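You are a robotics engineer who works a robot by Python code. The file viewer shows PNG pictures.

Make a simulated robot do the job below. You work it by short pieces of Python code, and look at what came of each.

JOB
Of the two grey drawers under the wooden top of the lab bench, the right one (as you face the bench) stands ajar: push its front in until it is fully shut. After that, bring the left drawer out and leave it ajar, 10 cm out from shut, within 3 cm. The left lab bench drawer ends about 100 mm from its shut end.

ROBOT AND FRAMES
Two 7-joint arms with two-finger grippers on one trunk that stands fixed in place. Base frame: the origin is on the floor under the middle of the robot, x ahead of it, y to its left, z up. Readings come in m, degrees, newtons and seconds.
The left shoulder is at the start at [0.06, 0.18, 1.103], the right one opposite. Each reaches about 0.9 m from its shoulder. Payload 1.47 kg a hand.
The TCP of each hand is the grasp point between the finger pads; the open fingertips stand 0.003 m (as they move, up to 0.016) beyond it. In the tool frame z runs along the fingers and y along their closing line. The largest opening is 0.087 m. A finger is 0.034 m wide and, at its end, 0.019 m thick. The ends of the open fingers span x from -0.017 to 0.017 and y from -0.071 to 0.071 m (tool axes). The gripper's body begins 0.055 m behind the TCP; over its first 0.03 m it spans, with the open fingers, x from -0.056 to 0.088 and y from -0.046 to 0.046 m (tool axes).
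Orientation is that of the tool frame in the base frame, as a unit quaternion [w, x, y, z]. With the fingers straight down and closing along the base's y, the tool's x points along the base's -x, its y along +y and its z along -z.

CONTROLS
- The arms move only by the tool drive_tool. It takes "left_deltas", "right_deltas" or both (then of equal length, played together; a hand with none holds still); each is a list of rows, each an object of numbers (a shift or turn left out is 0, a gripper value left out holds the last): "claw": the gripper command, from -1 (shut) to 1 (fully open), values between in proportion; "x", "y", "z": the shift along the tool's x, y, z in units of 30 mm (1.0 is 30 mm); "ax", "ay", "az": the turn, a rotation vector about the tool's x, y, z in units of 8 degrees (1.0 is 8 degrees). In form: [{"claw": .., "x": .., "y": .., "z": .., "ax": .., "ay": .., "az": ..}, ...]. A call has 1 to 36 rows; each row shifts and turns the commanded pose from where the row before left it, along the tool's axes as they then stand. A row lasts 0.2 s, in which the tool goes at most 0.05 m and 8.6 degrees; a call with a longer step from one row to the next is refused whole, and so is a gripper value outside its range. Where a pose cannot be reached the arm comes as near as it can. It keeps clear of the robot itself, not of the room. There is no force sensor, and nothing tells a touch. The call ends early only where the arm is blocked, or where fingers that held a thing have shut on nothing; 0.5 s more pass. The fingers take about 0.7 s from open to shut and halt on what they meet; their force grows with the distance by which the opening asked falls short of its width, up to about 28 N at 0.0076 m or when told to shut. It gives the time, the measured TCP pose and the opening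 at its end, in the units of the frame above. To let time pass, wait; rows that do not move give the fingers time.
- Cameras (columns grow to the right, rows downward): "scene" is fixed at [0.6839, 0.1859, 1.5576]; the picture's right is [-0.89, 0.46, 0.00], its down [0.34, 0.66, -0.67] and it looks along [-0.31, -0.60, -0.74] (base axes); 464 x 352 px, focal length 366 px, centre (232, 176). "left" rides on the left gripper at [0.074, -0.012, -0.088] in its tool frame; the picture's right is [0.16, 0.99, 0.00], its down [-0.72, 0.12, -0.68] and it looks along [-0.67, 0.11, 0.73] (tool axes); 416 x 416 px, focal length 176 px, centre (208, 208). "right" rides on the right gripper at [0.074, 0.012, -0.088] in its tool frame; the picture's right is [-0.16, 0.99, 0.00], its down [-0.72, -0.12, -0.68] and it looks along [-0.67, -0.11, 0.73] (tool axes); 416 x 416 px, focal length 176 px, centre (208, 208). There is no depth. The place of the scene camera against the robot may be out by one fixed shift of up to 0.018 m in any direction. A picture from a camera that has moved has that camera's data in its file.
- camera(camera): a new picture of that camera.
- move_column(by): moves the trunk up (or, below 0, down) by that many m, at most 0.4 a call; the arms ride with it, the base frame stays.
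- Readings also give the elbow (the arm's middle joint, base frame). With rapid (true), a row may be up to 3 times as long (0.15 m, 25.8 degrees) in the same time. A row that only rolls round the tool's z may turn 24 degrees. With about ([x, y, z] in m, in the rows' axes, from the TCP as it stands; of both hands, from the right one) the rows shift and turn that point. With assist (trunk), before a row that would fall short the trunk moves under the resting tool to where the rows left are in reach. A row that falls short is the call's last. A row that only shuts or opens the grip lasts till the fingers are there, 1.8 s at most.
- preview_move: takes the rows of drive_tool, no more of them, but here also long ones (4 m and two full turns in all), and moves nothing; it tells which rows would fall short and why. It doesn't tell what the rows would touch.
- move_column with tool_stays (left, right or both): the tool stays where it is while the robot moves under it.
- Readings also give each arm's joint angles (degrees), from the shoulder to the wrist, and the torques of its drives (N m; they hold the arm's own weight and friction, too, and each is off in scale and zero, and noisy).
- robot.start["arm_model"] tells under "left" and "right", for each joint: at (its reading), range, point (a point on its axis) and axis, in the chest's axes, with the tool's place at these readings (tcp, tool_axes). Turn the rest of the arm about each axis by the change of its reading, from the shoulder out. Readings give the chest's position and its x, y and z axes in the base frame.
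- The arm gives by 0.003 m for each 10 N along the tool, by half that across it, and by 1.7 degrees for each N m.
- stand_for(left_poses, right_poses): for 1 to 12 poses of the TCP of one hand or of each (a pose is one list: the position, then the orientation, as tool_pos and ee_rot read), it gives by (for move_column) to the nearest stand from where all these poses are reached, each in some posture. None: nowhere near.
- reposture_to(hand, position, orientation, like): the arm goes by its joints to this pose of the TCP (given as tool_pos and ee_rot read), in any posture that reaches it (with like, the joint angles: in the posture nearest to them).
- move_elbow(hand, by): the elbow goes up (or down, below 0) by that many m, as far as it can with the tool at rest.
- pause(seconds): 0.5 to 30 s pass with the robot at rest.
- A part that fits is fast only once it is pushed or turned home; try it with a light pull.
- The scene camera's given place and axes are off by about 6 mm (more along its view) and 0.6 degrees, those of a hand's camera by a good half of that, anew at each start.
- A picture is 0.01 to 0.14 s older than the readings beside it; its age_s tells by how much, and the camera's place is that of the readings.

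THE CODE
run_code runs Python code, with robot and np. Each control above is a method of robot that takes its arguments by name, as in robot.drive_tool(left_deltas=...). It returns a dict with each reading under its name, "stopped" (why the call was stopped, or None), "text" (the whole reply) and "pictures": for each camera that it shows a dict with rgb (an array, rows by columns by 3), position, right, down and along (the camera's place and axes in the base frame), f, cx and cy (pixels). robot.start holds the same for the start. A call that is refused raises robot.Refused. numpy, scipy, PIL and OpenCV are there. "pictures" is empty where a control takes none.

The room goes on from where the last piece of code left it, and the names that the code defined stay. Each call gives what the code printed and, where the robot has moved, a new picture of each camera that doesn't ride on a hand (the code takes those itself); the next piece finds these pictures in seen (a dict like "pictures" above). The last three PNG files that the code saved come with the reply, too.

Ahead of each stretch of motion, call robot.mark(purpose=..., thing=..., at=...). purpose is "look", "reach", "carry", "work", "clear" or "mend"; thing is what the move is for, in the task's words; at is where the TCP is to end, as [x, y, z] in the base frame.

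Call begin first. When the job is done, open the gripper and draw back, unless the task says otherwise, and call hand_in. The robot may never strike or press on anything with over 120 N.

Request:
begin()

```text
The code runs in /workdir/runs/start0.
time: 0.0
left_tool_pos: [0.5127, -0.0518, 1.0383]
left_ee_rot: [0.0, 0.0, 1.0, 0.0]
left_finger_gap: 0.0868
left_joint angles: [-32.1, 39.8, -2.7, 96.0, -18.9, 55.9, 42.2]
left_joint torques: [-4.89, -17.36, 1.49, -5.48, 0.17, 0.05, 0.12]
left_elbow: [0.2853, 0.1378, 1.3914]
right_tool_pos: [0.0687, -0.5823, 0.9955]
right_ee_rot: [-0.001, 0.001, 1.0, 0.0]
right_finger_gap: 0.0866
right_joint angles: [85.2, 1.1, -3.5, 120.9, -0.6, 37.9, -88.2]
right_joint torques: [1.21, -20.07, 0.12, -6.02, 0.15, 0.04, 0.1]
right_elbow: [0.0575, -0.3457, 1.4294]
trunk travel left (down, up): [-0.102, 0.128]
chest position: [0.0306, 0.0006, 1.1021]
chest axes: [[1.0, 0.0, 0.0], [0.0, 1.0, 0.0], [0.0, 0.0, 1.0]]
at 0 s; pictures: scene
```

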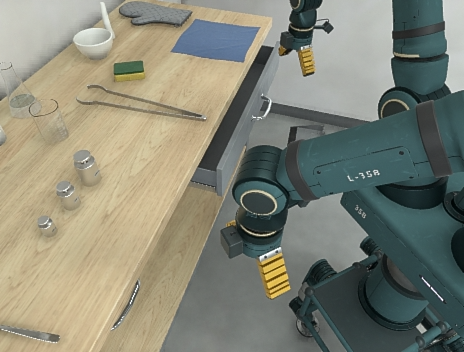

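```python
from PIL import Image
import json
print({k:v for k,v in robot.start.items() if k not in('pictures','text')})
def save(p,name,s=2):
    im=Image.fromarray(p['rgb']); im=im.resize((im.width*s,im.height*s),Image.LANCZOS); im.save(name)
P={}
for c in ['scene','left','right']:
    r=robot.camera(camera=c); p=r['pictures'][c]; P[c]=p
    print(c,{k:v for k,v in p.items() if k!='rgb'})
    save(p,c+'.png',3 if c=='scene' else 2)
```

```text
{'stopped': None, 'time': 0.0, 'left_tool_pos': [0.5127, -0.0518, 1.0383], 'left_ee_rot': [0.0, 0.0, 1.0, 0.0], 'left_finger_gap': 0.0868, 'left_joint angles': [-32.1, 39.8, -2.7, 96.0, -18.9, 55.9, 42.2], 'left_joint torques': [-4.89, -17.36, 1.49, -5.48, 0.17, 0.05, 0.12], 'left_elbow': [0.2853, 0.1378, 1.3914], 'right_tool_pos': [0.0687, -0.5823, 0.9955], 'right_ee_rot': [-0.001, 0.001, 1.0, 0.0], 'right_finger_gap': 0.0866, 'right_joint angles': [85.2, 1.1, -3.5, 120.9, -0.6, 37.9, -88.2], 'right_joint torques': [1.21, -20.07, 0.12, -6.02, 0.15, 0.04, 0.1], 'right_elbow': [0.0575, -0.3457, 1.4294], 'trunk travel left (down, up)': [-0.102, 0.128], 'chest position': [0.0306, 0.0006, 1.1021], 'chest axes': [[1.0, 0.0, 0.0], [0.0, 1.0, 0.0], [0.0, 0.0, 1.0]], 'arm_model': {'left': {'at': [-32.05, 39.84, -2.66, 96.02, -18.94, 55.91, 42.16], 'range': [[-129.0, 129.0], [-84.0, 118.0], [-147.0, 147.0], [2.0, 147.0], [-164.0, 164.0], [-115.0, 115.0], [-172.0, 172.0]], 'point': [[0.03, 0.1229, -0.1556], [0.03, 0.1797, 0.0], [0.0893, 0.1736, 0.0915], [0.253, 0.1381, 0.2872], [0.3419, 0.074, 0.2563], [0.4822, -0.053, 0.1283], [0.4822, -0.053, 0.0583]], 'axis': [[0.0, 0.3429, 0.9394], [0.5307, 0.7962, -0.2906], [-0.543, 0.0561, -0.8379], [0.4999, 0.8233, -0.2689], [-0.614, 0.5558, 0.5604], [0.6711, 0.7413, 0.0], [-0.0001, 0.0001, 1.0]], 'slides':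 [False, False, False, False, False, False, False], 'tcp': [0.4822, -0.053, -0.0641], 'tool_axes': [[-1.0, -0.0002, -0.0001], [-0.0002, 1.0, -0.0001], [0.0001, -0.0001, -1.0]]}, 'right': {'at': [85.17, 1.07, -3.5, 120.95, -0.64, 37.93, -88.21], 'range': [[-129.0, 129.0], [-84.0, 118.0], [-147.0, 147.0], [2.0, 147.0], [-164.0, 164.0], [-115.0, 115.0], [-172.0, 172.0]], 'point': [[0.03, -0.1229, -0.1556], [0.03, -0.1797, 0.0], [0.0302, -0.2191, 0.1019], [0.0314, -0.3459, 0.326], [0.034, -0.4415, 0.2643], [0.0384, -0.5819, 0.0841], [0.0384, -0.5819, 0.0141]], 'axis': [[0.0, 0.3429, -0.9394], [0.9965, 0.0791, 0.0289], [0.0016, -0.3604, 0.9328], [0.9997, 0.0223, 0.0069], [0.0191, -0.6145, -0.7887], [0.9995, 0.0311, 0.0], [0.0, -0.0001, -1.0]], 'slides': [False, False, False, False, False, False, False], 'tcp': [0.0384, -0.5819, -0.1083], 'tool_axes': [[-1.0, 0.0001, 0.0], [0.0001, 1.0, -0.0001], [0.0, -0.0001, -1.0]]}}}
scene {'position': array([0.6839, 0.1859, 1.5576]), 'right': array([-0.8885,  0.4589,  0.    ]), 'down': array([ 0.3389,  0.6561, -0.6743]), 'along': array([-0.3094, -0.5991, -0.7385]), 'f': 365.8, 'cx': 232.0, 'cy': 176.0, 'age_s': 0.023}
left {'position': array([ 0.4402, -0.0662,  1.1257]), 'right': array([-1.583e-01,  9.874e-01, -4.000e-04]), 'down': array([0.723 , 0.1162, 0.681 ]), 'along': array([ 0.6725,  0.1075, -0.7323]), 'f': 175.5, 'cx': 208.0, 'cy': 208.0, 'age_s': 0.019}
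right {'position': array([-0.005 , -0.5692,  1.0817]), 'right': array([ 0.1579,  0.9874, -0.001 ]), 'down': array([ 0.7241, -0.115 ,  0.68  ]), 'along': array([ 0.6714, -0.1081, -0.7332]), 'f': 175.5, 'cx': 208.0, 'cy': 208.0, 'age_s': 0.044}
at 0 s; pictures: scene.png, left.png, right.png
```

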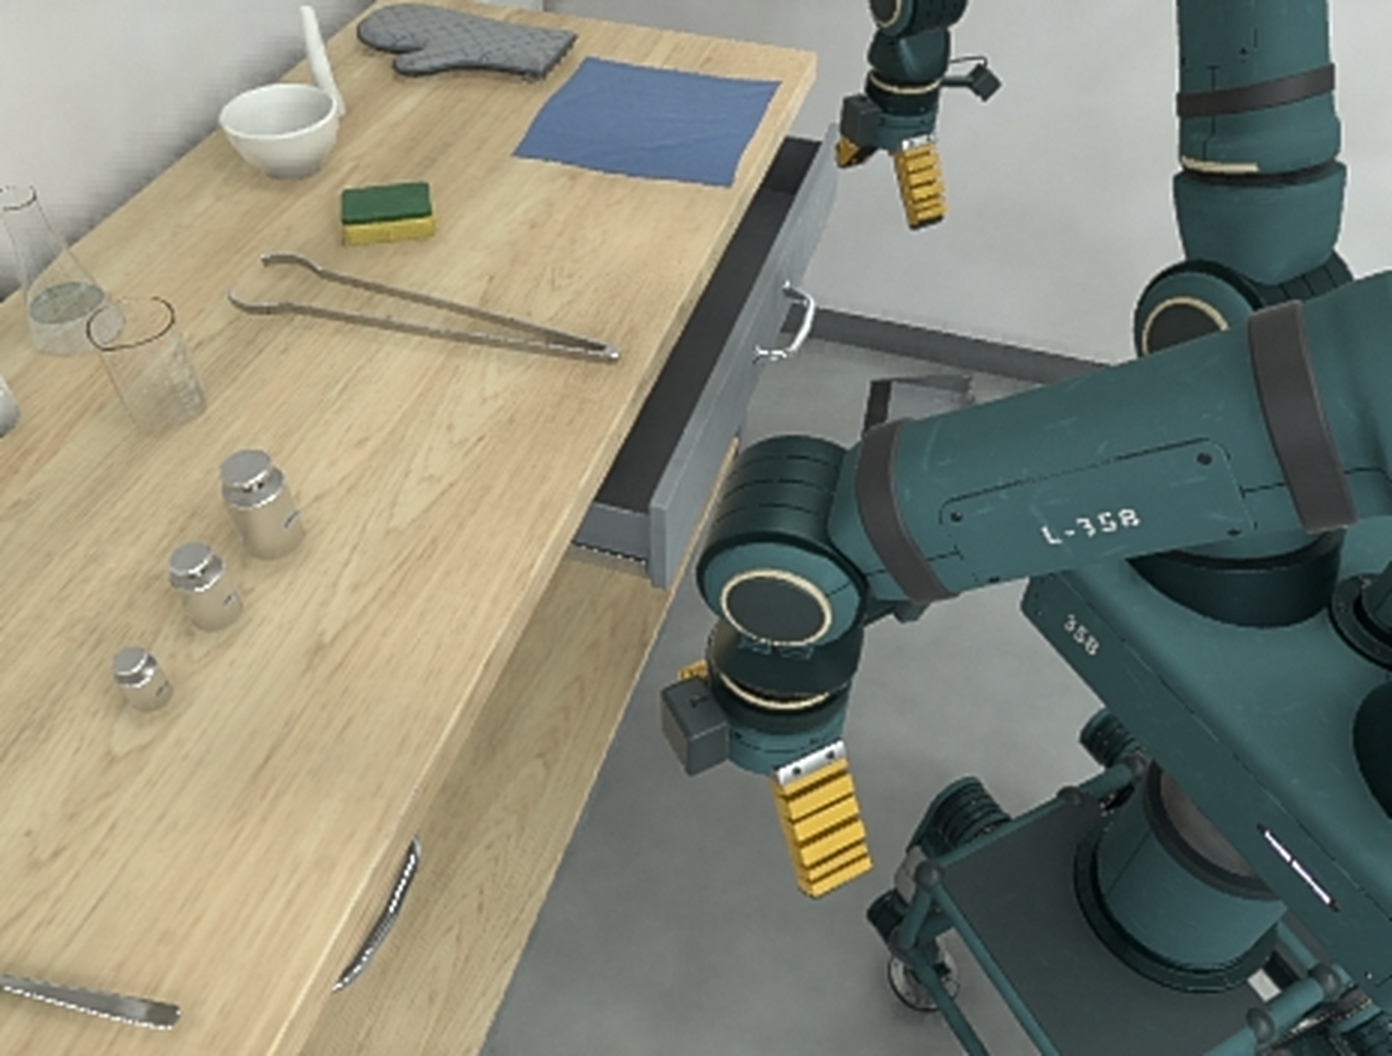

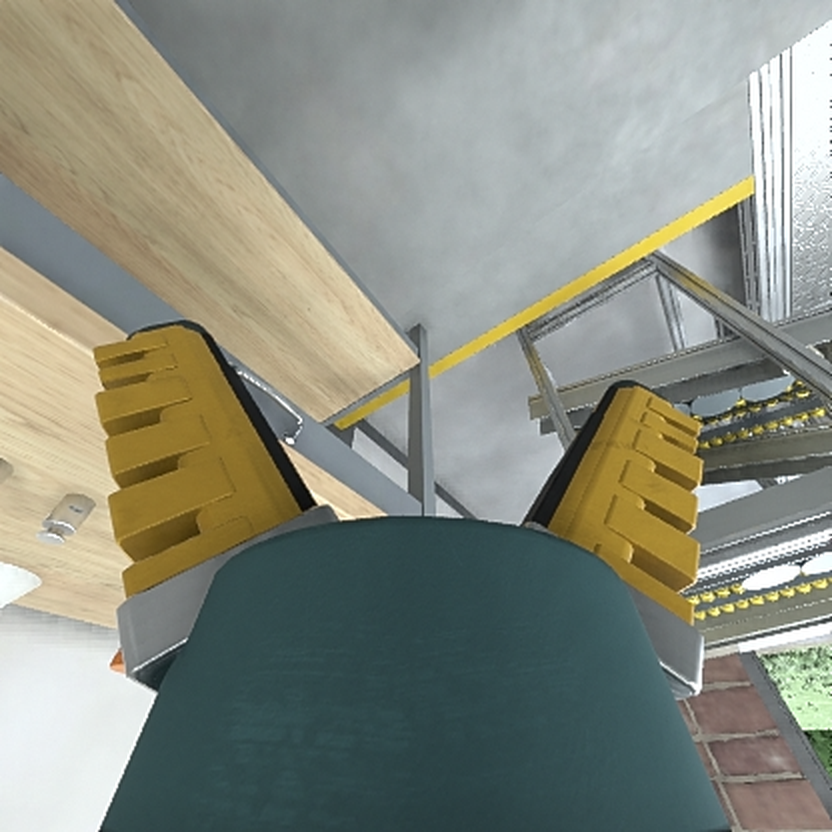

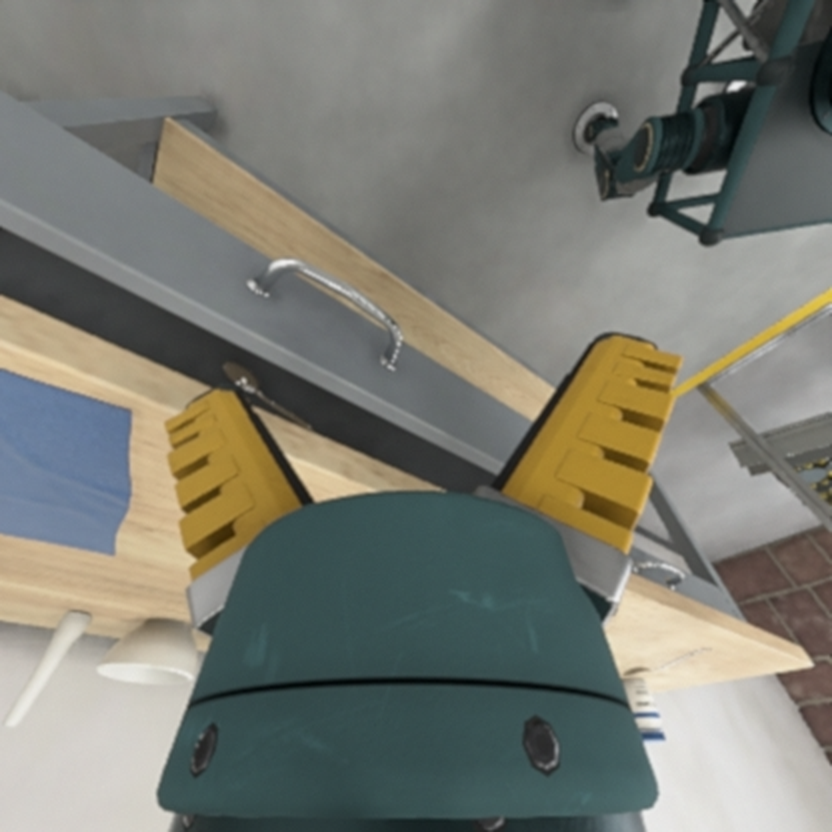

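```python
from PIL import ImageDraw
def crop(p,box,name,s=8,grid=10):
    im=Image.fromarray(p['rgb']).crop(box); im=im.resize((im.width*s,im.height*s),Image.BICUBIC)
    d=ImageDraw.Draw(im)
    for x in range((box[0]//grid+1)*grid,box[2],grid):
        d.line([((x-box[0])*s,0),((x-box[0])*s,8)],fill=(255,0,0)); d.text(((x-box[0])*s+2,8),str(x),fill=(255,0,0))
    for y in range((box[1]//grid+1)*grid,box[3],grid):
        d.line([(0,(y-box[1])*s),(8,(y-box[1])*s)],fill=(255,0,0)); d.text((10,(y-box[1])*s-4),str(y),fill=(255,0,0))
    for x in range((box[0]//grid+1)*grid,box[2],grid):
        for y in range((box[1]//grid+1)*grid,box[3],grid):
            X=(x-box[0])*s;Y=(y-box[1])*s
            d.ellipse([X-1,Y-1,X+1,Y+1],fill=(255,0,0))
    im.save(name)
crop(P['scene'],(180,30,300,210),'a.png',7)
crop(P['right'],(100,110,230,210),'b.png',8)
crop(P['left'],(90,150,200,250),'c.png',9)
```

```text
at 0 s; pictures: a.png, b.png, c.png
```

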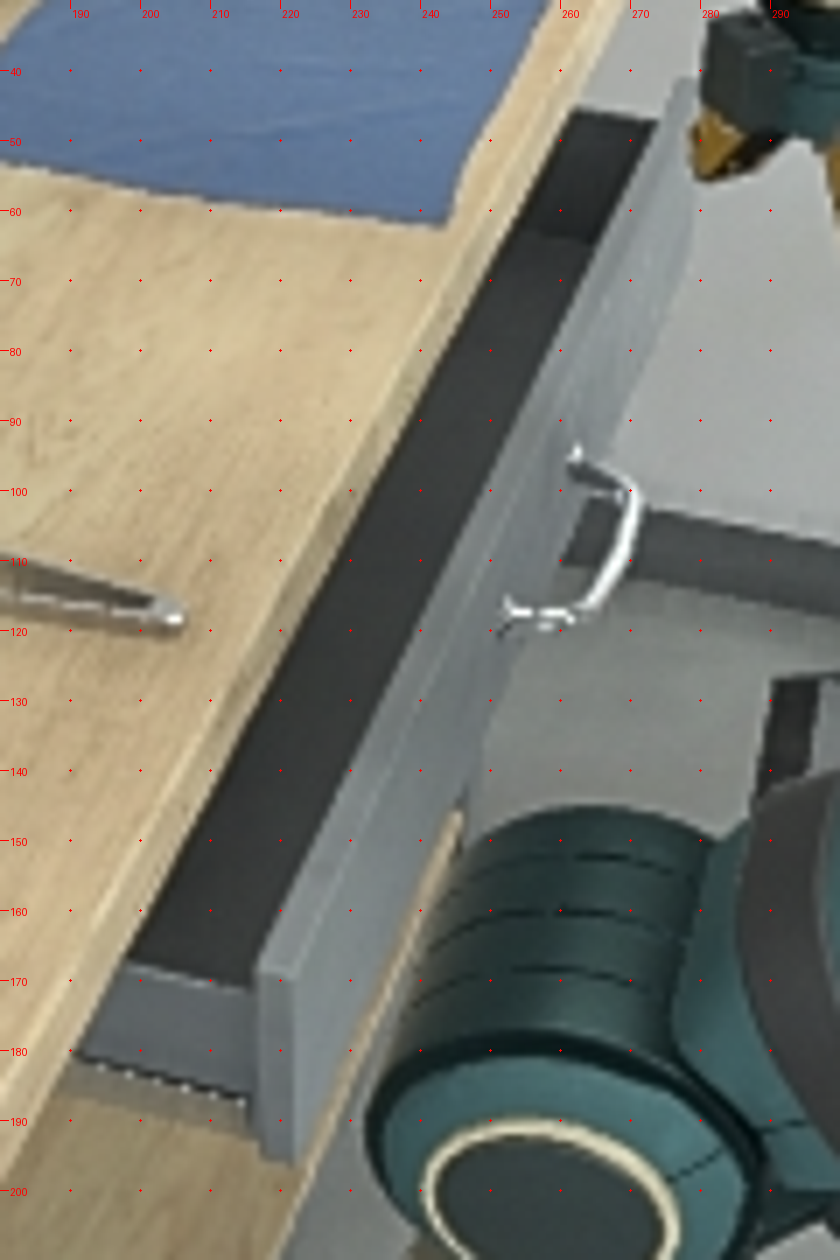

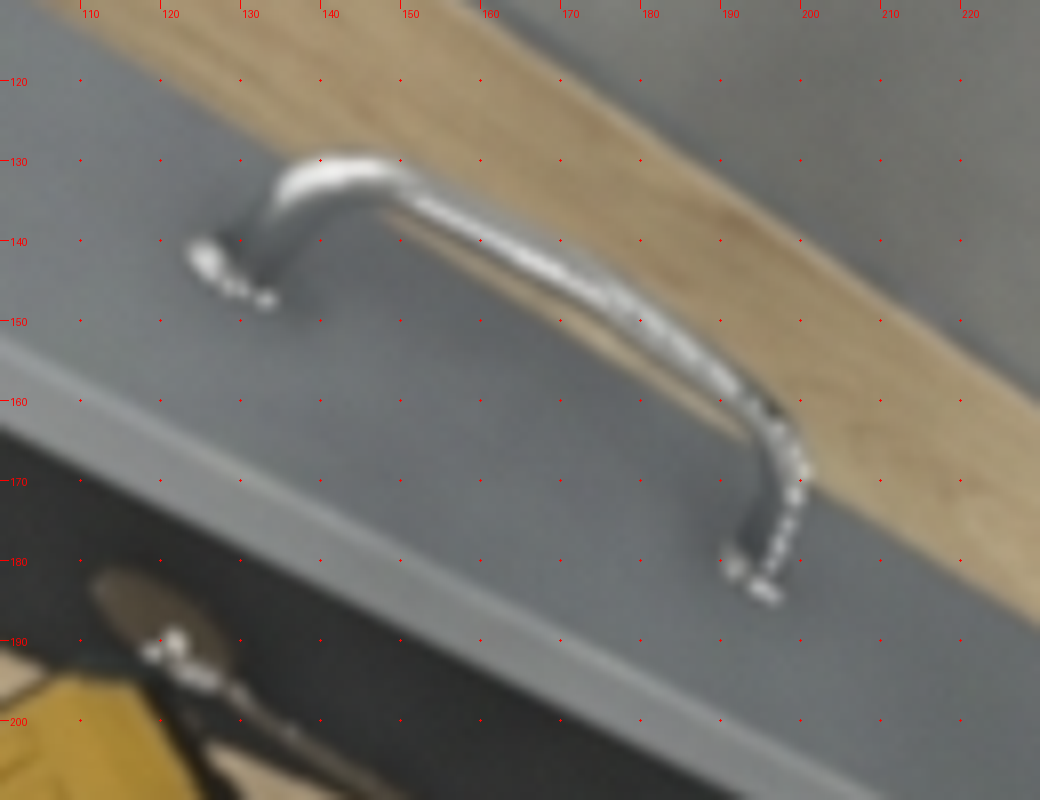

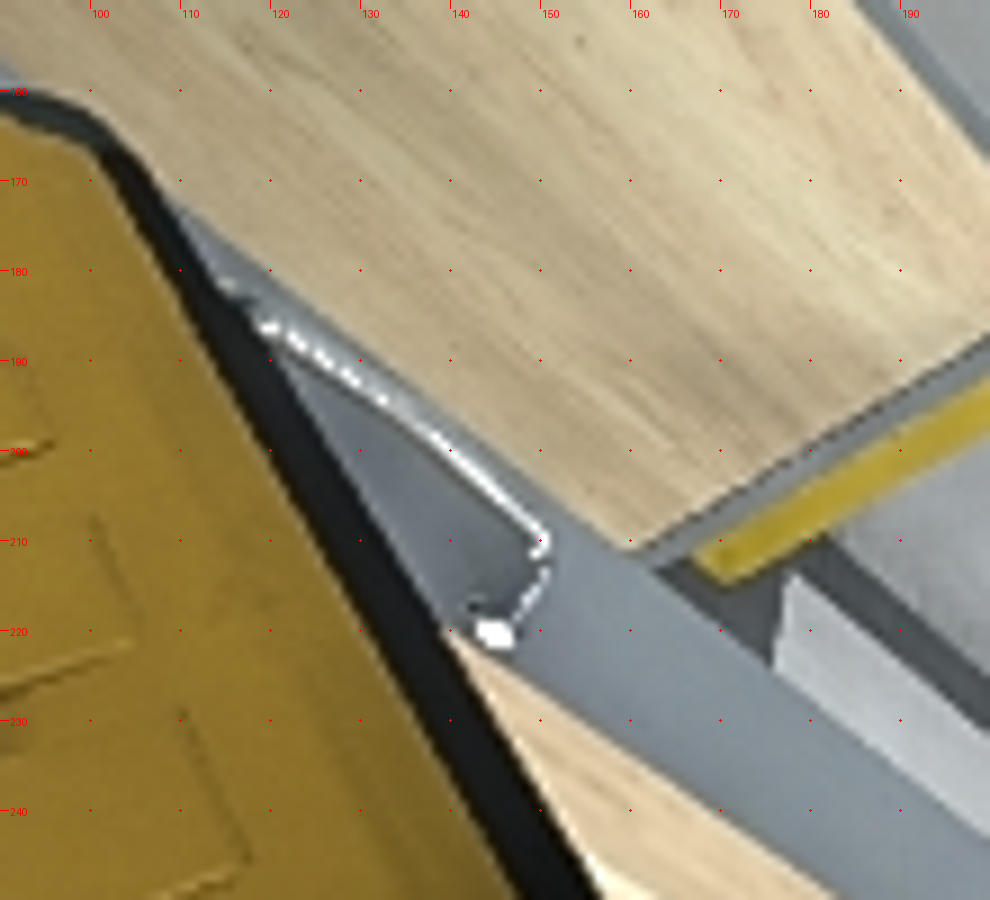

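```python
np.set_printoptions(precision=4,suppress=True)
def ray(p,u,v):
    d=np.array(p['along'])+(u-p['cx'])/p['f']*np.array(p['right'])+(v-p['cy'])/p['f']*np.array(p['down'])
    return np.array(p['position']),d/np.linalg.norm(d)
def tri(*rs):
    A=np.zeros((3,3));b=np.zeros(3)
    for o,d in rs:
        M=np.eye(3)-np.outer(d,d);A+=M;b+=M@o
    X=np.linalg.solve(A,b)
    return X,[round(float(np.linalg.norm(np.cross(X-o,d))),4) for o,d in rs]
def proj(p,X):
    v=np.array(X)-p['position']; z=v@p['along']
    return np.array([p['cx']+p['f']*(v@p['right'])/z,p['cy']+p['f']*(v@p['down'])/z])
def onz(p,u,v,z):
    o,d=ray(p,u,v);return o+d*(z-o[2])/d[2]
S,L,R=P['scene'],P['left'],P['right']
print(tri(ray(S,262,96.5),ray(R,129,144)))
print(tri(ray(S,252.3,118),ray(R,194,181.5)))
def linedir(p,a,b):
    n=np.cross(ray(p,*a)[1],ray(p,*b)[1]); d=np.cross(n,[0,0,1]); d/=np.linalg.norm(d); return d*np.sign(d[0]),np.degrees(np.arctan2(d[1]*np.sign(d[0]),abs(d[0])))
print(linedir(S,(216.5,167),(273.5,47)))
print(linedir(R,(100,163),(192,210)))
print(linedir(R,(0,114),(192,210)))
print(linedir(L,(0,123),(183,250)))
crop(P['scene'],(85,250,175,352),'a.png',9)
crop(P['right'],(290,250,416,360),'b.png',8)
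crop(P['left'],(0,60,230,290),'c.png',4)
```

```text
(array([ 0.095 , -0.7212,  0.7931]), [0.0017, 0.0017])
(array([ 0.1854, -0.6294,  0.795 ]), [0.0024, 0.0024])
(array([ 0.7042,  0.71  , -0.    ]), np.float64(45.23428302333718))
(array([ 0.7122,  0.702 , -0.    ]), np.float64(44.58719033779306))
(array([ 0.7046,  0.7096, -0.    ]), np.float64(45.20048510027285))
(array([ 0.7071,  0.7071, -0.    ]), np.float64(45.002328740204184))
at 0 s; pictures: a.png, b.png, c.png
```

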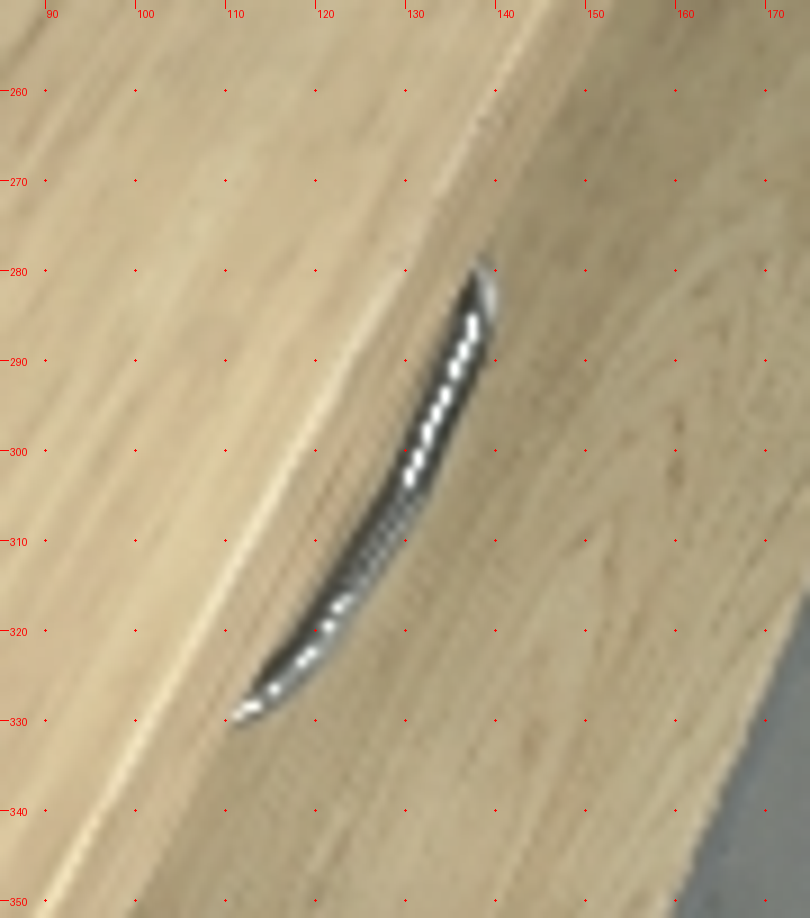

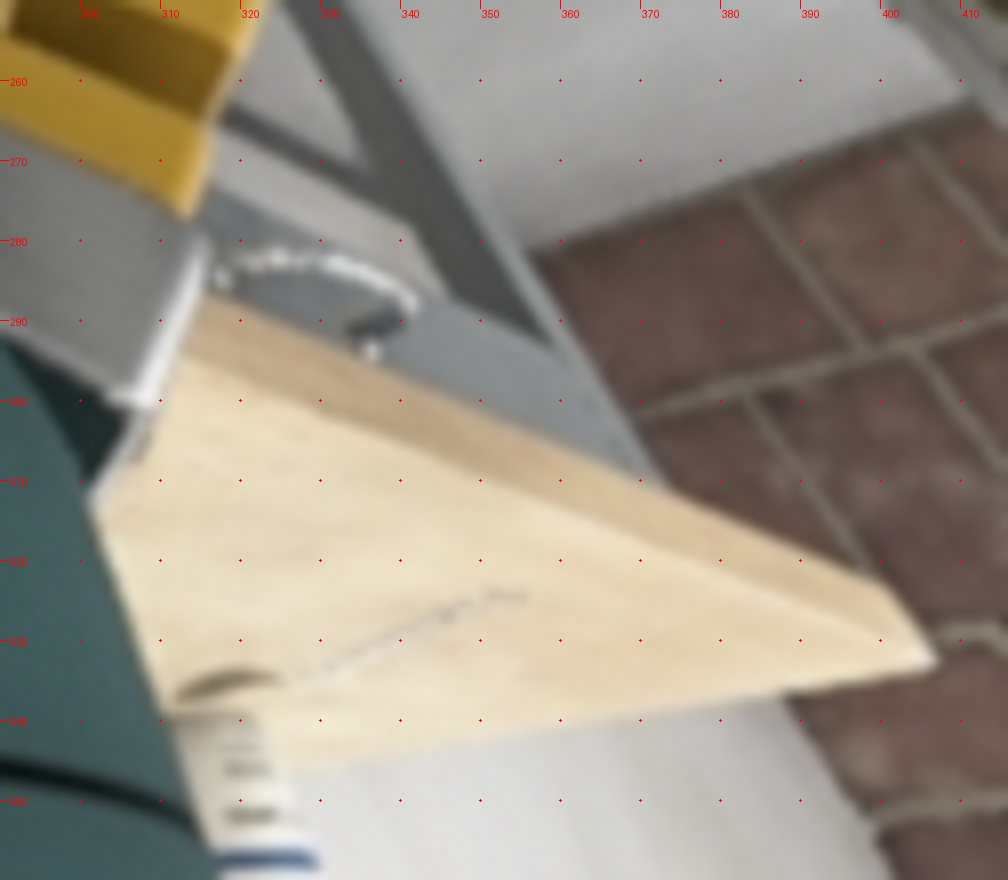

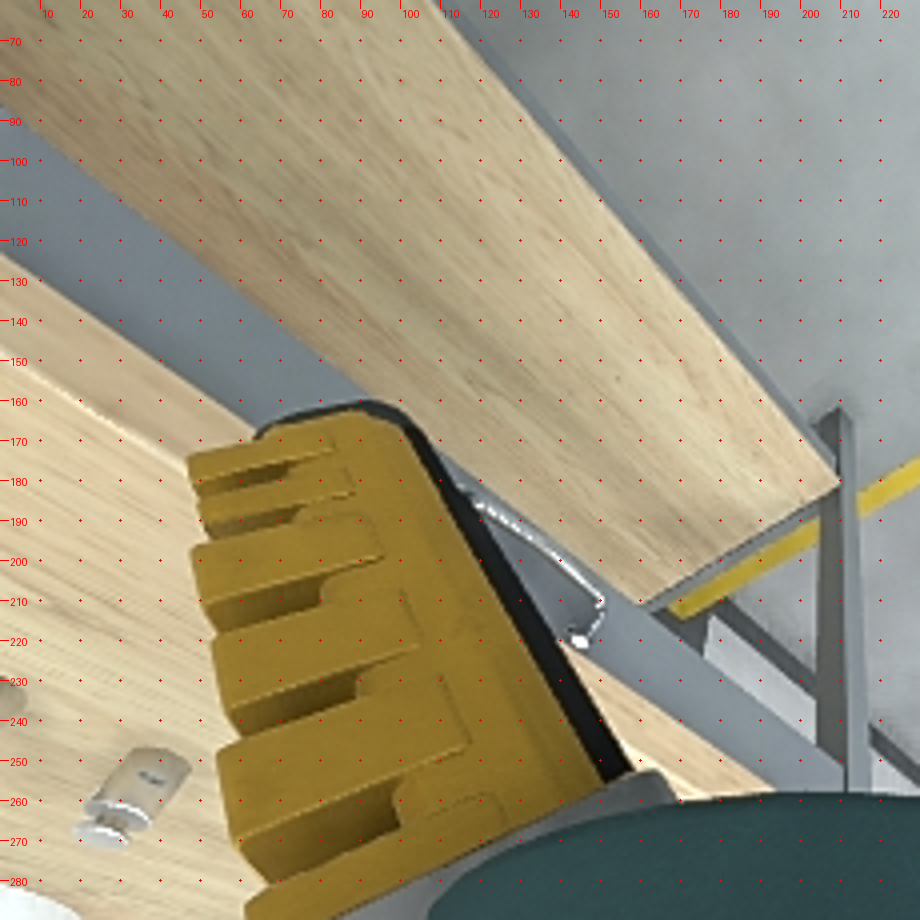

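```python
e=np.array([1,1,0])/np.sqrt(2); n=np.array([1,-1,0])/np.sqrt(2); up=np.array([0,0,1.])
def B(X): X=np.array(X); return np.array([X@e,X@n,X[2]])
def W(s,d,z): return s*e+d*n+z*up
X,r=tri(ray(L,145,219.5),ray(R,336,292));print('Lfoot',X,B(X),r)
print('Lfoot z.794 L',B(onz(L,145,219.5,.794)),'R',B(onz(R,336,292,.794)),B(onz(R,317.5,284,.794)))
for uv in [(138,282),(135,293),(130.5,304),(125,314),(119,323),(112,329)]: print('S bar',B(onz(S,*uv,.794)))
for uv in [(120,186),(130,192.5),(140,200),(150,210)]: print('L bar',B(onz(L,*uv,.794)))
for uv in [(135,137),(143,132),(155,135.5),(170,143),(180,150),(192,159),(198,168)]: print('R rbar',B(onz(R,*uv,.794)))
for uv in [(270,100),(269.5,106),(267,112),(264,117)]: print('S rbar',B(onz(S,*uv,.794)))
# lines along e: 2-D triangulation in (d,z)
def line2(*obs):
    A=[];b=[]
    for p,u,v in obs:
        o,d=ray(p,u,v); o=B(o)[1:]; d=B(d)[1:]; d/=np.linalg.norm(d); m=np.array([-d[1],d[0]]);A.append(m);b.append(m@o)
    x=np.linalg.lstsq(np.array(A),np.array(b),rcond=None)[0]
    return x,np.array(A)@x-b
print('top upper edge',line2((S,120,297),(L,20,160),(R,360,313.5),(R,30,182)))
print('top lower edge',line2((S,105,341),(L,20,137),(R,360,306),(R,0,147)))
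print('R front top outer edge',line2((S,222,168),(R,100,152)))
print('R front top inner edge',line2((S,216.5,167),(R,100,163)))
print('R front bottom edge',line2((S,222.5,196),(R,220,183)))
print('L front bottom edge',line2((L,160,211.5),(R,350,289)))
for c in (S,L,R): print(B(c['position']))
print('left tcp',B(robot.start['left_tool_pos']),'right tcp',B(robot.start['right_tool_pos']))
```

```text
Lfoot [ 0.8041 -0.1762  0.796 ] [0.444  0.6932 0.796 ] [0.0065, 0.0065]
Lfoot z.794 L [0.4478 0.7047 0.794 ] R [0.4358 0.6859 0.794 ] [0.3078 0.6885 0.794 ]
S bar [0.3203 0.6667 0.794 ]
S bar [0.3455 0.6608 0.794 ]
S bar [0.3706 0.6583 0.794 ]
S bar [0.3935 0.6589 0.794 ]
S bar [0.414  0.6615 0.794 ]
S bar [0.4291 0.6691 0.794 ]
L bar [0.3388 0.6632 0.794 ]
L bar [0.3643 0.6602 0.794 ]
L bar [0.3937 0.6596 0.794 ]
L bar [0.4314 0.6658 0.794 ]
R rbar [-0.4382  0.5574  0.794 ]
R rbar [-0.4307  0.5422  0.794 ]
R rbar [-0.4129  0.5361  0.794 ]
R rbar [-0.3875  0.5329  0.794 ]
R rbar [-0.3679  0.5337  0.794 ]
R rbar [-0.3424  0.5358  0.794 ]
R rbar [-0.3237  0.5445  0.794 ]
S rbar [-0.4315  0.5467  0.794 ]
S rbar [-0.3975  0.5402  0.794 ]
S rbar [-0.3627  0.5403  0.794 ]
S rbar [-0.3337  0.5433  0.794 ]
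top upper edge (array([0.6462, 0.8878]), array([-0.0001, -0.0061,  0.0056,  0.0006]))
top lower edge (array([0.645 , 0.8544]), array([-0.0001, -0.0052,  0.004 ,  0.0013]))
R front top outer edge (array([0.5882, 0.8331]), array([-0., -0.]))
R front top inner edge (array([0.6013, 0.8402]), array([-0., -0.]))
R front bottom edge (array([0.5894, 0.711 ]), array([0., 0.]))
L front bottom edge (array([0.4449, 1.0267]), array([-0., -0.]))
[0.615  0.3521 1.5576]
[0.2645 0.3581 1.1257]
[-0.406   0.3989  1.0817]
left tcp [0.3259 0.3992 1.0383] right tcp [-0.3632  0.4603  0.9955]
at 0 s; pictures: none, as the robot has not moved
```

```python
from scipy.spatial.transform import Rotation as Rot, Slerp
def q2R(q): return Rot.from_quat([q[1],q[2],q[3],q[0]])
def R2q(r): q=r.as_quat(); return [float(q[3]),float(q[0]),float(q[1]),float(q[2])]
def toolR(pitch,sx=-1):
    p=np.radians(pitch); z=n*np.cos(p)-up*np.sin(p); x=sx*e; y=np.cross(z,x)
    return Rot.from_matrix(np.c_[x,y,z])
st=robot.start
def pose(h,s=None):
    s=s or st
    return np.array(s[h+'_tool_pos']),q2R(s[h+'_ee_rot'])
def rows_from(p0,R0,ps,Rs,claws=None):
    rows=[];p,Rr=p0,R0
    for i,(p1,R1) in enumerate(zip(ps,Rs)):
        dv=Rr.inv().apply(p1-p)/0.03; dr=np.degrees((Rr.inv()*R1).as_rotvec())/8
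        row=dict(x=dv[0],y=dv[1],z=dv[2],ax=dr[0],ay=dr[1],az=dr[2]); row={k:float(v) for k,v in row.items()}
        if claws is not None and claws[i] is not None: row['claw']=float(claws[i])
        rows.append(row);p,Rr=p1,R1
    return rows
def ease(N,a=0.25):
    t=(np.arange(N*50)+.5)/(N*50); v=np.minimum(1,np.minimum(t,1-t)/a); c=np.cumsum(v); c/=c[-1]
    return c[49::50]
def bez(pts,t):
    pts=[np.array(x) for x in pts]
    while len(pts)>1: pts=[a*(1-t)+b*t for a,b in zip(pts,pts[1:])]
    return pts[0]
def path(h,ctrl,R1,N,claw=None,start=None):
    p0,R0=start or pose(h); ts=np.clip(ease(N),0,1); sl=Slerp([0,1],Rot.concatenate([R0,R1]))
    ps=[bez([p0]+list(ctrl),t) for t in ts]; Rs=[sl(t) for t in ts]
    cl=None
    if claw is not None: cl=[claw[0]+(claw[1]-claw[0])*min(1,(i+1)/claw[2]) for i in range(N)]
    return rows_from(p0,R0,ps,Rs,cl),ps,Rs
rows,ps,Rs=path('right',[W(-0.29,0.44,0.82),W(-0.23,0.515,0.785)],toolR(12),17,claw=(1,-1,7))
for p,r in zip(ps,Rs): print(B(p),B(p+r.apply([0,0,-.192])),B(p+r.apply([0.088,0,-.07])))
pv=robot.preview_move(right_deltas=rows); print(pv['text'])
rows2,_,_=path('right',[W(-0.23,0.69,0.785)],toolR(12),10,start=(ps[-1],Rs[-1]))
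pv=robot.preview_move(right_deltas=rows+rows2); print(pv['text'])
for sx in(-1,1):
    rl,pl,Rl=path('left',[W(0.378,0.42,0.82),W(0.378,0.57,0.80)],toolR(5,sx),26)
    rl2,_,_=path('left',[W(0.378,0.665,0.794)],toolR(5,sx),6,start=(pl[-1],Rl[-1]))
    print(sx,robot.preview_move(left_deltas=rl+rl2)['text'])
```

```text
[-0.3618  0.46    0.9923] [-0.3606  0.4579  1.1843] [-0.4239  0.3973  1.062 ]
[-0.3578  0.459   0.9827] [-0.3538  0.4501  1.1745] [-0.42    0.3949  1.0511]
[-0.3511  0.4576  0.9673] [-0.3429  0.4372  1.1581] [-0.4136  0.3915  1.0334]
[-0.3419  0.4564  0.9467] [-0.3284  0.4198  1.1347] [-0.405   0.3876  1.0094]
[-0.3308  0.456   0.9235] [-0.312   0.3999  1.1062] [-0.3951  0.3844  0.9817]
[-0.3199  0.4568  0.9018] [-0.297   0.3816  1.077 ] [-0.3856  0.3829  0.9554]
[-0.3091  0.4587  0.8818] [-0.2835  0.365   1.0475] [-0.3766  0.3832  0.9307]
[-0.2985  0.4618  0.8636] [-0.2716  0.3506  1.0178] [-0.368   0.3851  0.9076]
[-0.2881  0.4661  0.8471] [-0.2611  0.3386  0.9881] [-0.3598  0.3889  0.8863]
[-0.2778  0.4716  0.8323] [-0.2523  0.3292  0.9586] [-0.352   0.3944  0.8667]
[-0.2677  0.4782  0.8193] [-0.2449  0.3226  0.9294] [-0.3445  0.4017  0.8491]
[-0.2577  0.486   0.8079] [-0.2391  0.3191  0.901 ] [-0.3373  0.4108  0.8334]
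[-0.248   0.4949  0.7984] [-0.2347  0.3188  0.8736] [-0.3305  0.4215  0.8198]
[-0.2401  0.5032  0.7918] [-0.2321  0.321   0.8517] [-0.3249  0.4317  0.81  ]
[-0.2344  0.5096  0.7878] [-0.2308  0.3239  0.8366] [-0.3211  0.4397  0.8039]
[-0.2311  0.5136  0.7857] [-0.2302  0.3263  0.8278] [-0.3188  0.4448  0.8006]
[-0.23   0.515  0.785] [-0.23    0.3272  0.8249] [-0.318   0.4465  0.7996]
right hand would fall short: row 6, 7, 8, 9, 10, 11, 12, 13, 14, 15, 16 (row 6: joint 1, 7 at its end (1 is at the shoulder); short by 0.023 m and 7.0 degrees; another posture of the arm reaches the last pose; with assist the robot looks for a place from which the rows are in reach)
right hand would fall short: row 6, 7, 8, 9, 10, 11, 12, 13, 14, 15, 16, 19 (row 6: joint 1, 7 at its end (1 is at the shoulder); short by 0.023 m and 7.0 degrees; another posture of the arm reaches the last pose; with assist the robot looks for a place from which the rows are in reach)
-1 every row is in reach
1 every row is in reach
at 0 s; pictures: scene
```

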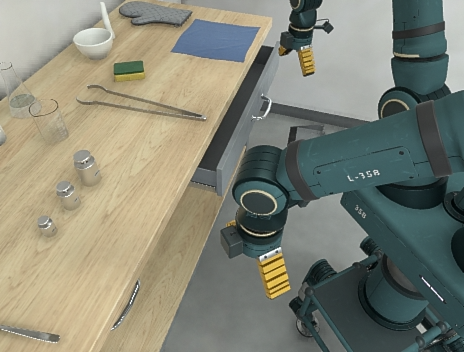

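```python
def toolR2(pitch,roll,yaw=0):
    # roll 0: camera below, closing line level
    p=np.radians(pitch); z=n*np.cos(p)-up*np.sin(p); y=e; x=np.cross(y,z)
    return Rot.from_euler('z',yaw,degrees=True)*Rot.from_matrix(np.c_[x,y,z])*Rot.from_euler('z',roll,degrees=True)
print(B(toolR2(0,90).apply([1,0,0])),B(toolR2(0,0).apply([1,0,0])))
for s_ in (-0.23,-0.52):
  for pitch in (12,25):
    for roll in (0,-45,-90,45,90):
        R1=toolR2(pitch,roll)
        rows,ps,Rs=path('right',[W((s_-0.363)/2,0.44,0.82),W(s_,0.53,0.775)],R1,20,claw=(1,-1,7))
        rows2,_,_=path('right',[W(s_,0.69,0.775)],R1,8,start=(ps[-1],Rs[-1]))
        print(s_,pitch,roll,robot.preview_move(right_deltas=rows+rows2)['text'][:200])
```

```text
[ 1.  0. -0.] [ 0.  0. -1.]
-0.23 12 0 right hand would fall short: row 19 (row 19: joint 6, 7 at its end (1 is at the shoulder); short by 0.004 m and 2.0 degrees; another posture of the arm reaches the last pose; with assist the robot loo
-0.23 12 -45 right hand would fall short: row 13, 14, 15, 16, 17, 18, 19 (row 13: joint 5, 7 at its end (1 is at the shoulder); short by 0.004 m and 1.0 degrees; another posture of the arm reaches the last pose; w
-0.23 12 -90 right hand would fall short: row 7, 8, 9, 10, 11, 12, 13, 14, 15, 16, 17, 18, 19, 22 (row 7: joint 1, 7 at its end (1 is at the shoulder); short by 0.022 m and 6.0 degrees; another posture of the arm 
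-0.23 12 45 every row is in reach
-0.23 12 90 every row is in reach
-0.23 25 0 every row is in reach
-0.23 25 -45 right hand would fall short: row 15, 16, 17, 18, 19 (row 15: joint 5, 7 at its end (1 is at the shoulder); short by 0.011 m and 3.0 degrees; another posture of the arm reaches the last pose; with assi
-0.23 25 -90 right hand would fall short: row 7, 8, 9, 10, 11, 12, 13, 14, 15, 16, 17, 18, 19 (row 7: joint 1, 7 at its end (1 is at the shoulder); short by 0.011 m and 3.0 degrees; another posture of the arm reac
-0.23 25 45 every row is in reach
-0.23 25 90 every row is in reach
-0.52 12 0 every row is in reach
-0.52 12 -45 right hand would fall short: row 17, 19 (row 17: joint 5, 7 at its end (1 is at the shoulder); short by 0.007 m and 3.0 degrees; another posture of the arm reaches the last pose; with assist the robot
-0.52 12 -90 right hand would fall short: row 7, 8, 9, 10, 11, 12, 13, 14, 15, 16, 17, 18, 19 (row 7: joint 1, 7 at its end (1 is at the shoulder); short by 0.011 m and 3.0 degrees; another posture of the arm reac
-0.52 12 45 every row is in reach
-0.52 12 90 every row is in reach
-0.52 25 0 every row is in reach
-0.52 25 -45 every row is in reach
-0.52 25 -90 right hand would fall short: row 8, 9, 10, 11, 12, 13, 14, 15, 16, 17, 18, 19 (row 8: joint 1, 7 at its end (1 is at the shoulder); short by 0.017 m and 5.0 degrees; another posture of the arm reaches
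-0.52 25 45 every row is in reach
-0.52 25 90 every row is in reach
at 0 s; pictures: scene
```

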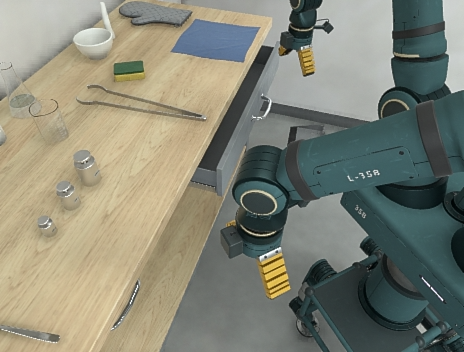

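```python
RR=toolR2(12,0)
tgt=W(-0.52,0.525,0.767)
rows,ps,Rs=path('right',[W(-0.49,0.43,0.79),tgt],RR,16,claw=(1,-1,7))
pv=robot.preview_move(right_deltas=rows)['text'];print(pv)
def show(h,s=None):
    s=s or st
    p,r=pose(h,s); print('t',s['time'],'stopped',s['stopped'],h,'B',B(p),'z',B(r.apply([0,0,1])),'gap',s[h+'_finger_gap'],'\n q',s[h+'_joint angles'],'\n tau',s[h+'_joint torques'],'elbow',B(s[h+'_elbow']),'chest',s['chest position'])
def cam(c): return robot.camera(camera=c)['pictures'][c]
if 'every row' in pv:
    robot.mark(purpose='reach',thing='front of the right drawer',at=[float(v) for v in tgt])
    st=robot.drive_tool(right_deltas=rows); show('right')
    R1p=cam('right'); save(R1p,'a.png'); S1=cam('scene'); save(S1,'b.png',3)
```

```text
every row is in reach
t 3.6 stopped None right B [-0.5199  0.524   0.7656] z [ 0.0005  0.9776 -0.2103] gap 0.0 
 q [107.7, 61.5, -4.4, 88.9, 116.0, 82.4, -165.5] 
 tau [3.75, -30.22, -0.24, -2.77, 0.61, 1.71, 0.06] elbow [-0.4063  0.3415  1.1248] chest [0.0304, 0.0006, 1.1024]
at 4 s; pictures: scene, a.png, b.png
```

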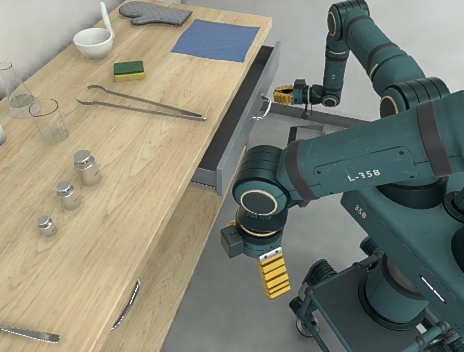

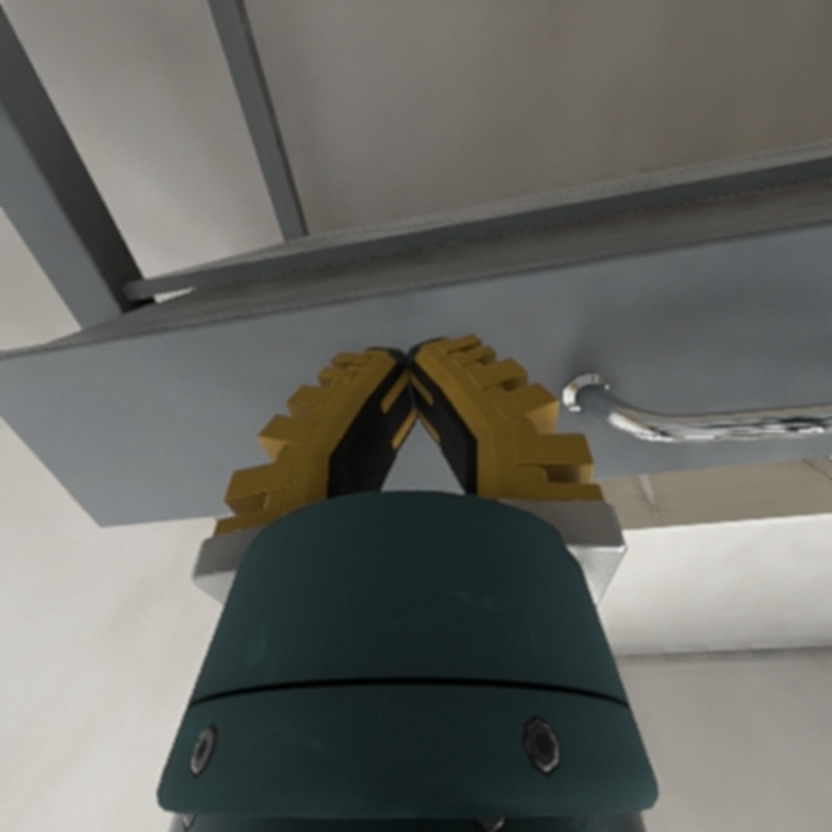

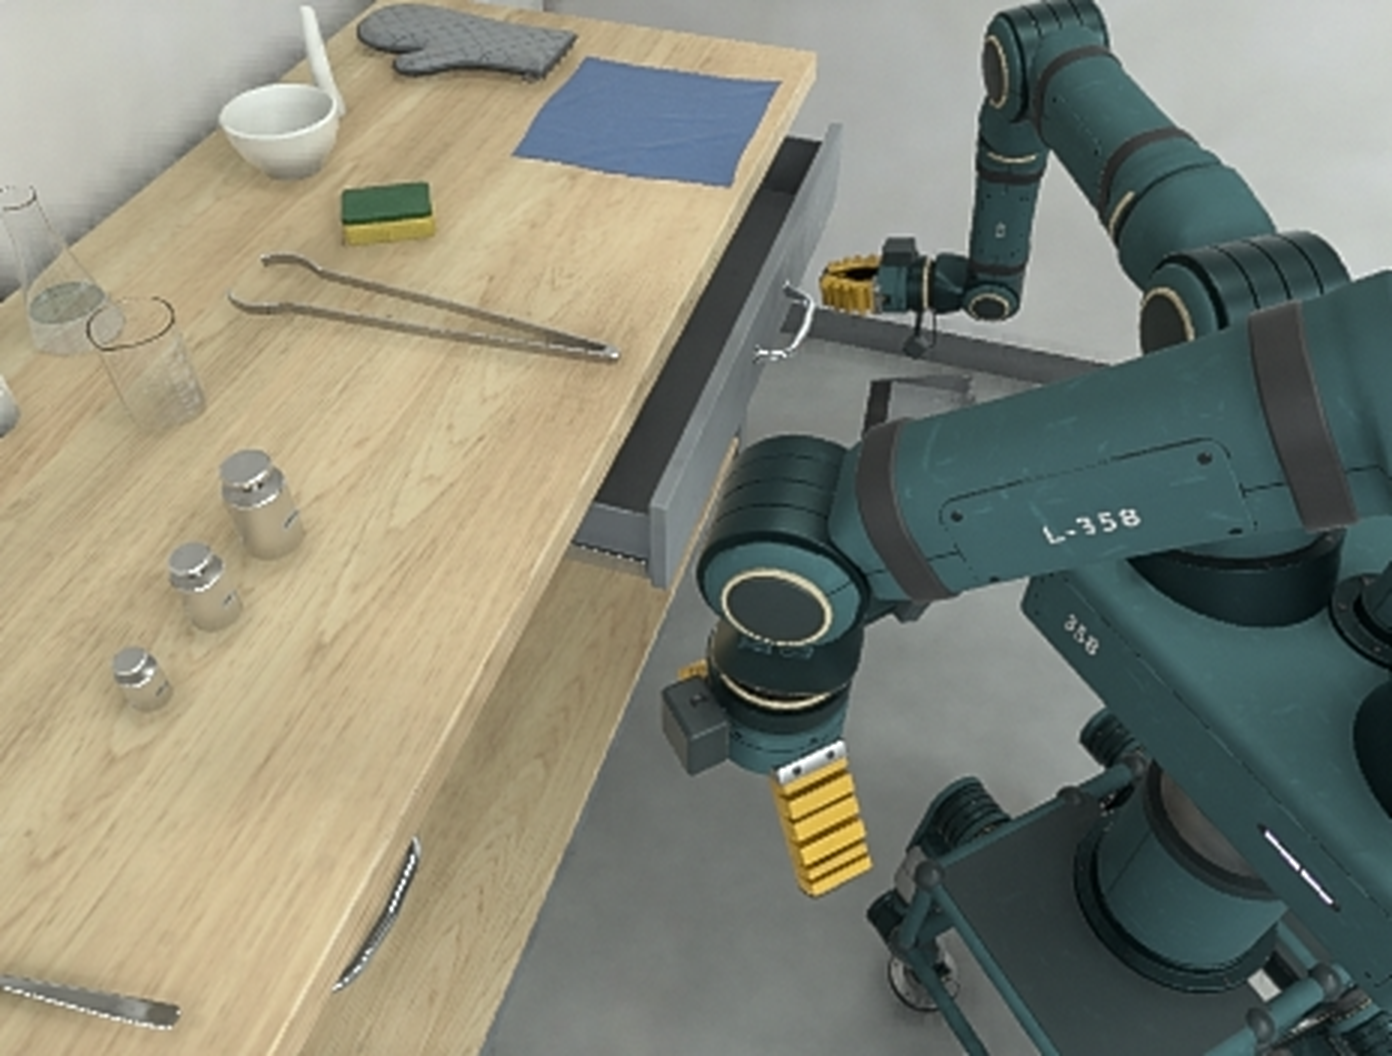

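```python
X,r=tri(ray(R1p,293,196.5),ray(R,129,144));print(B(X),r)
X,r=tri(ray(R1p,293,196.5),ray(R,129,144),ray(S,262,96.5));print(B(X),r)
print('front bottom',line2((R1p,208,145),(R,220,183)),line2((R1p,20,175),(R,110,113)))
print('front top',line2((R1p,52,263),(R,100,152)),line2((R1p,400,229),(R,100,152)))
print('top lower edge',line2((R1p,400,258),(R,0,147)))
print('tcp in scene',proj(S1,pose('right')[0]),proj(S1,pose('right')[0]+pose('right')[1].apply([0,0,.016])))
crop(R1p,(270,170,416,290),'a.png',7)
crop(R1p,(0,90,170,270),'b.png',6)
crop(S1,(245,65,345,130),'c.png',10)
```

```text
[-0.4437  0.5735  0.7972] [0.002, 0.002]
[-0.4429  0.5759  0.7962] [0.0032, 0.0024, 0.0029]
front bottom (array([0.5746, 0.7398]), array([0., 0.])) (array([0.5726, 0.7389]), array([ 0., -0.]))
front top (array([0.574 , 0.8517]), array([0., 0.])) (array([0.5741, 0.8516]), array([-0.,  0.]))
top lower edge (array([0.5848, 0.9087]), array([0., 0.]))
tcp in scene [281.0869  93.8522] [276.8566  93.8638]
at 4 s; pictures: a.png, b.png, c.png
```

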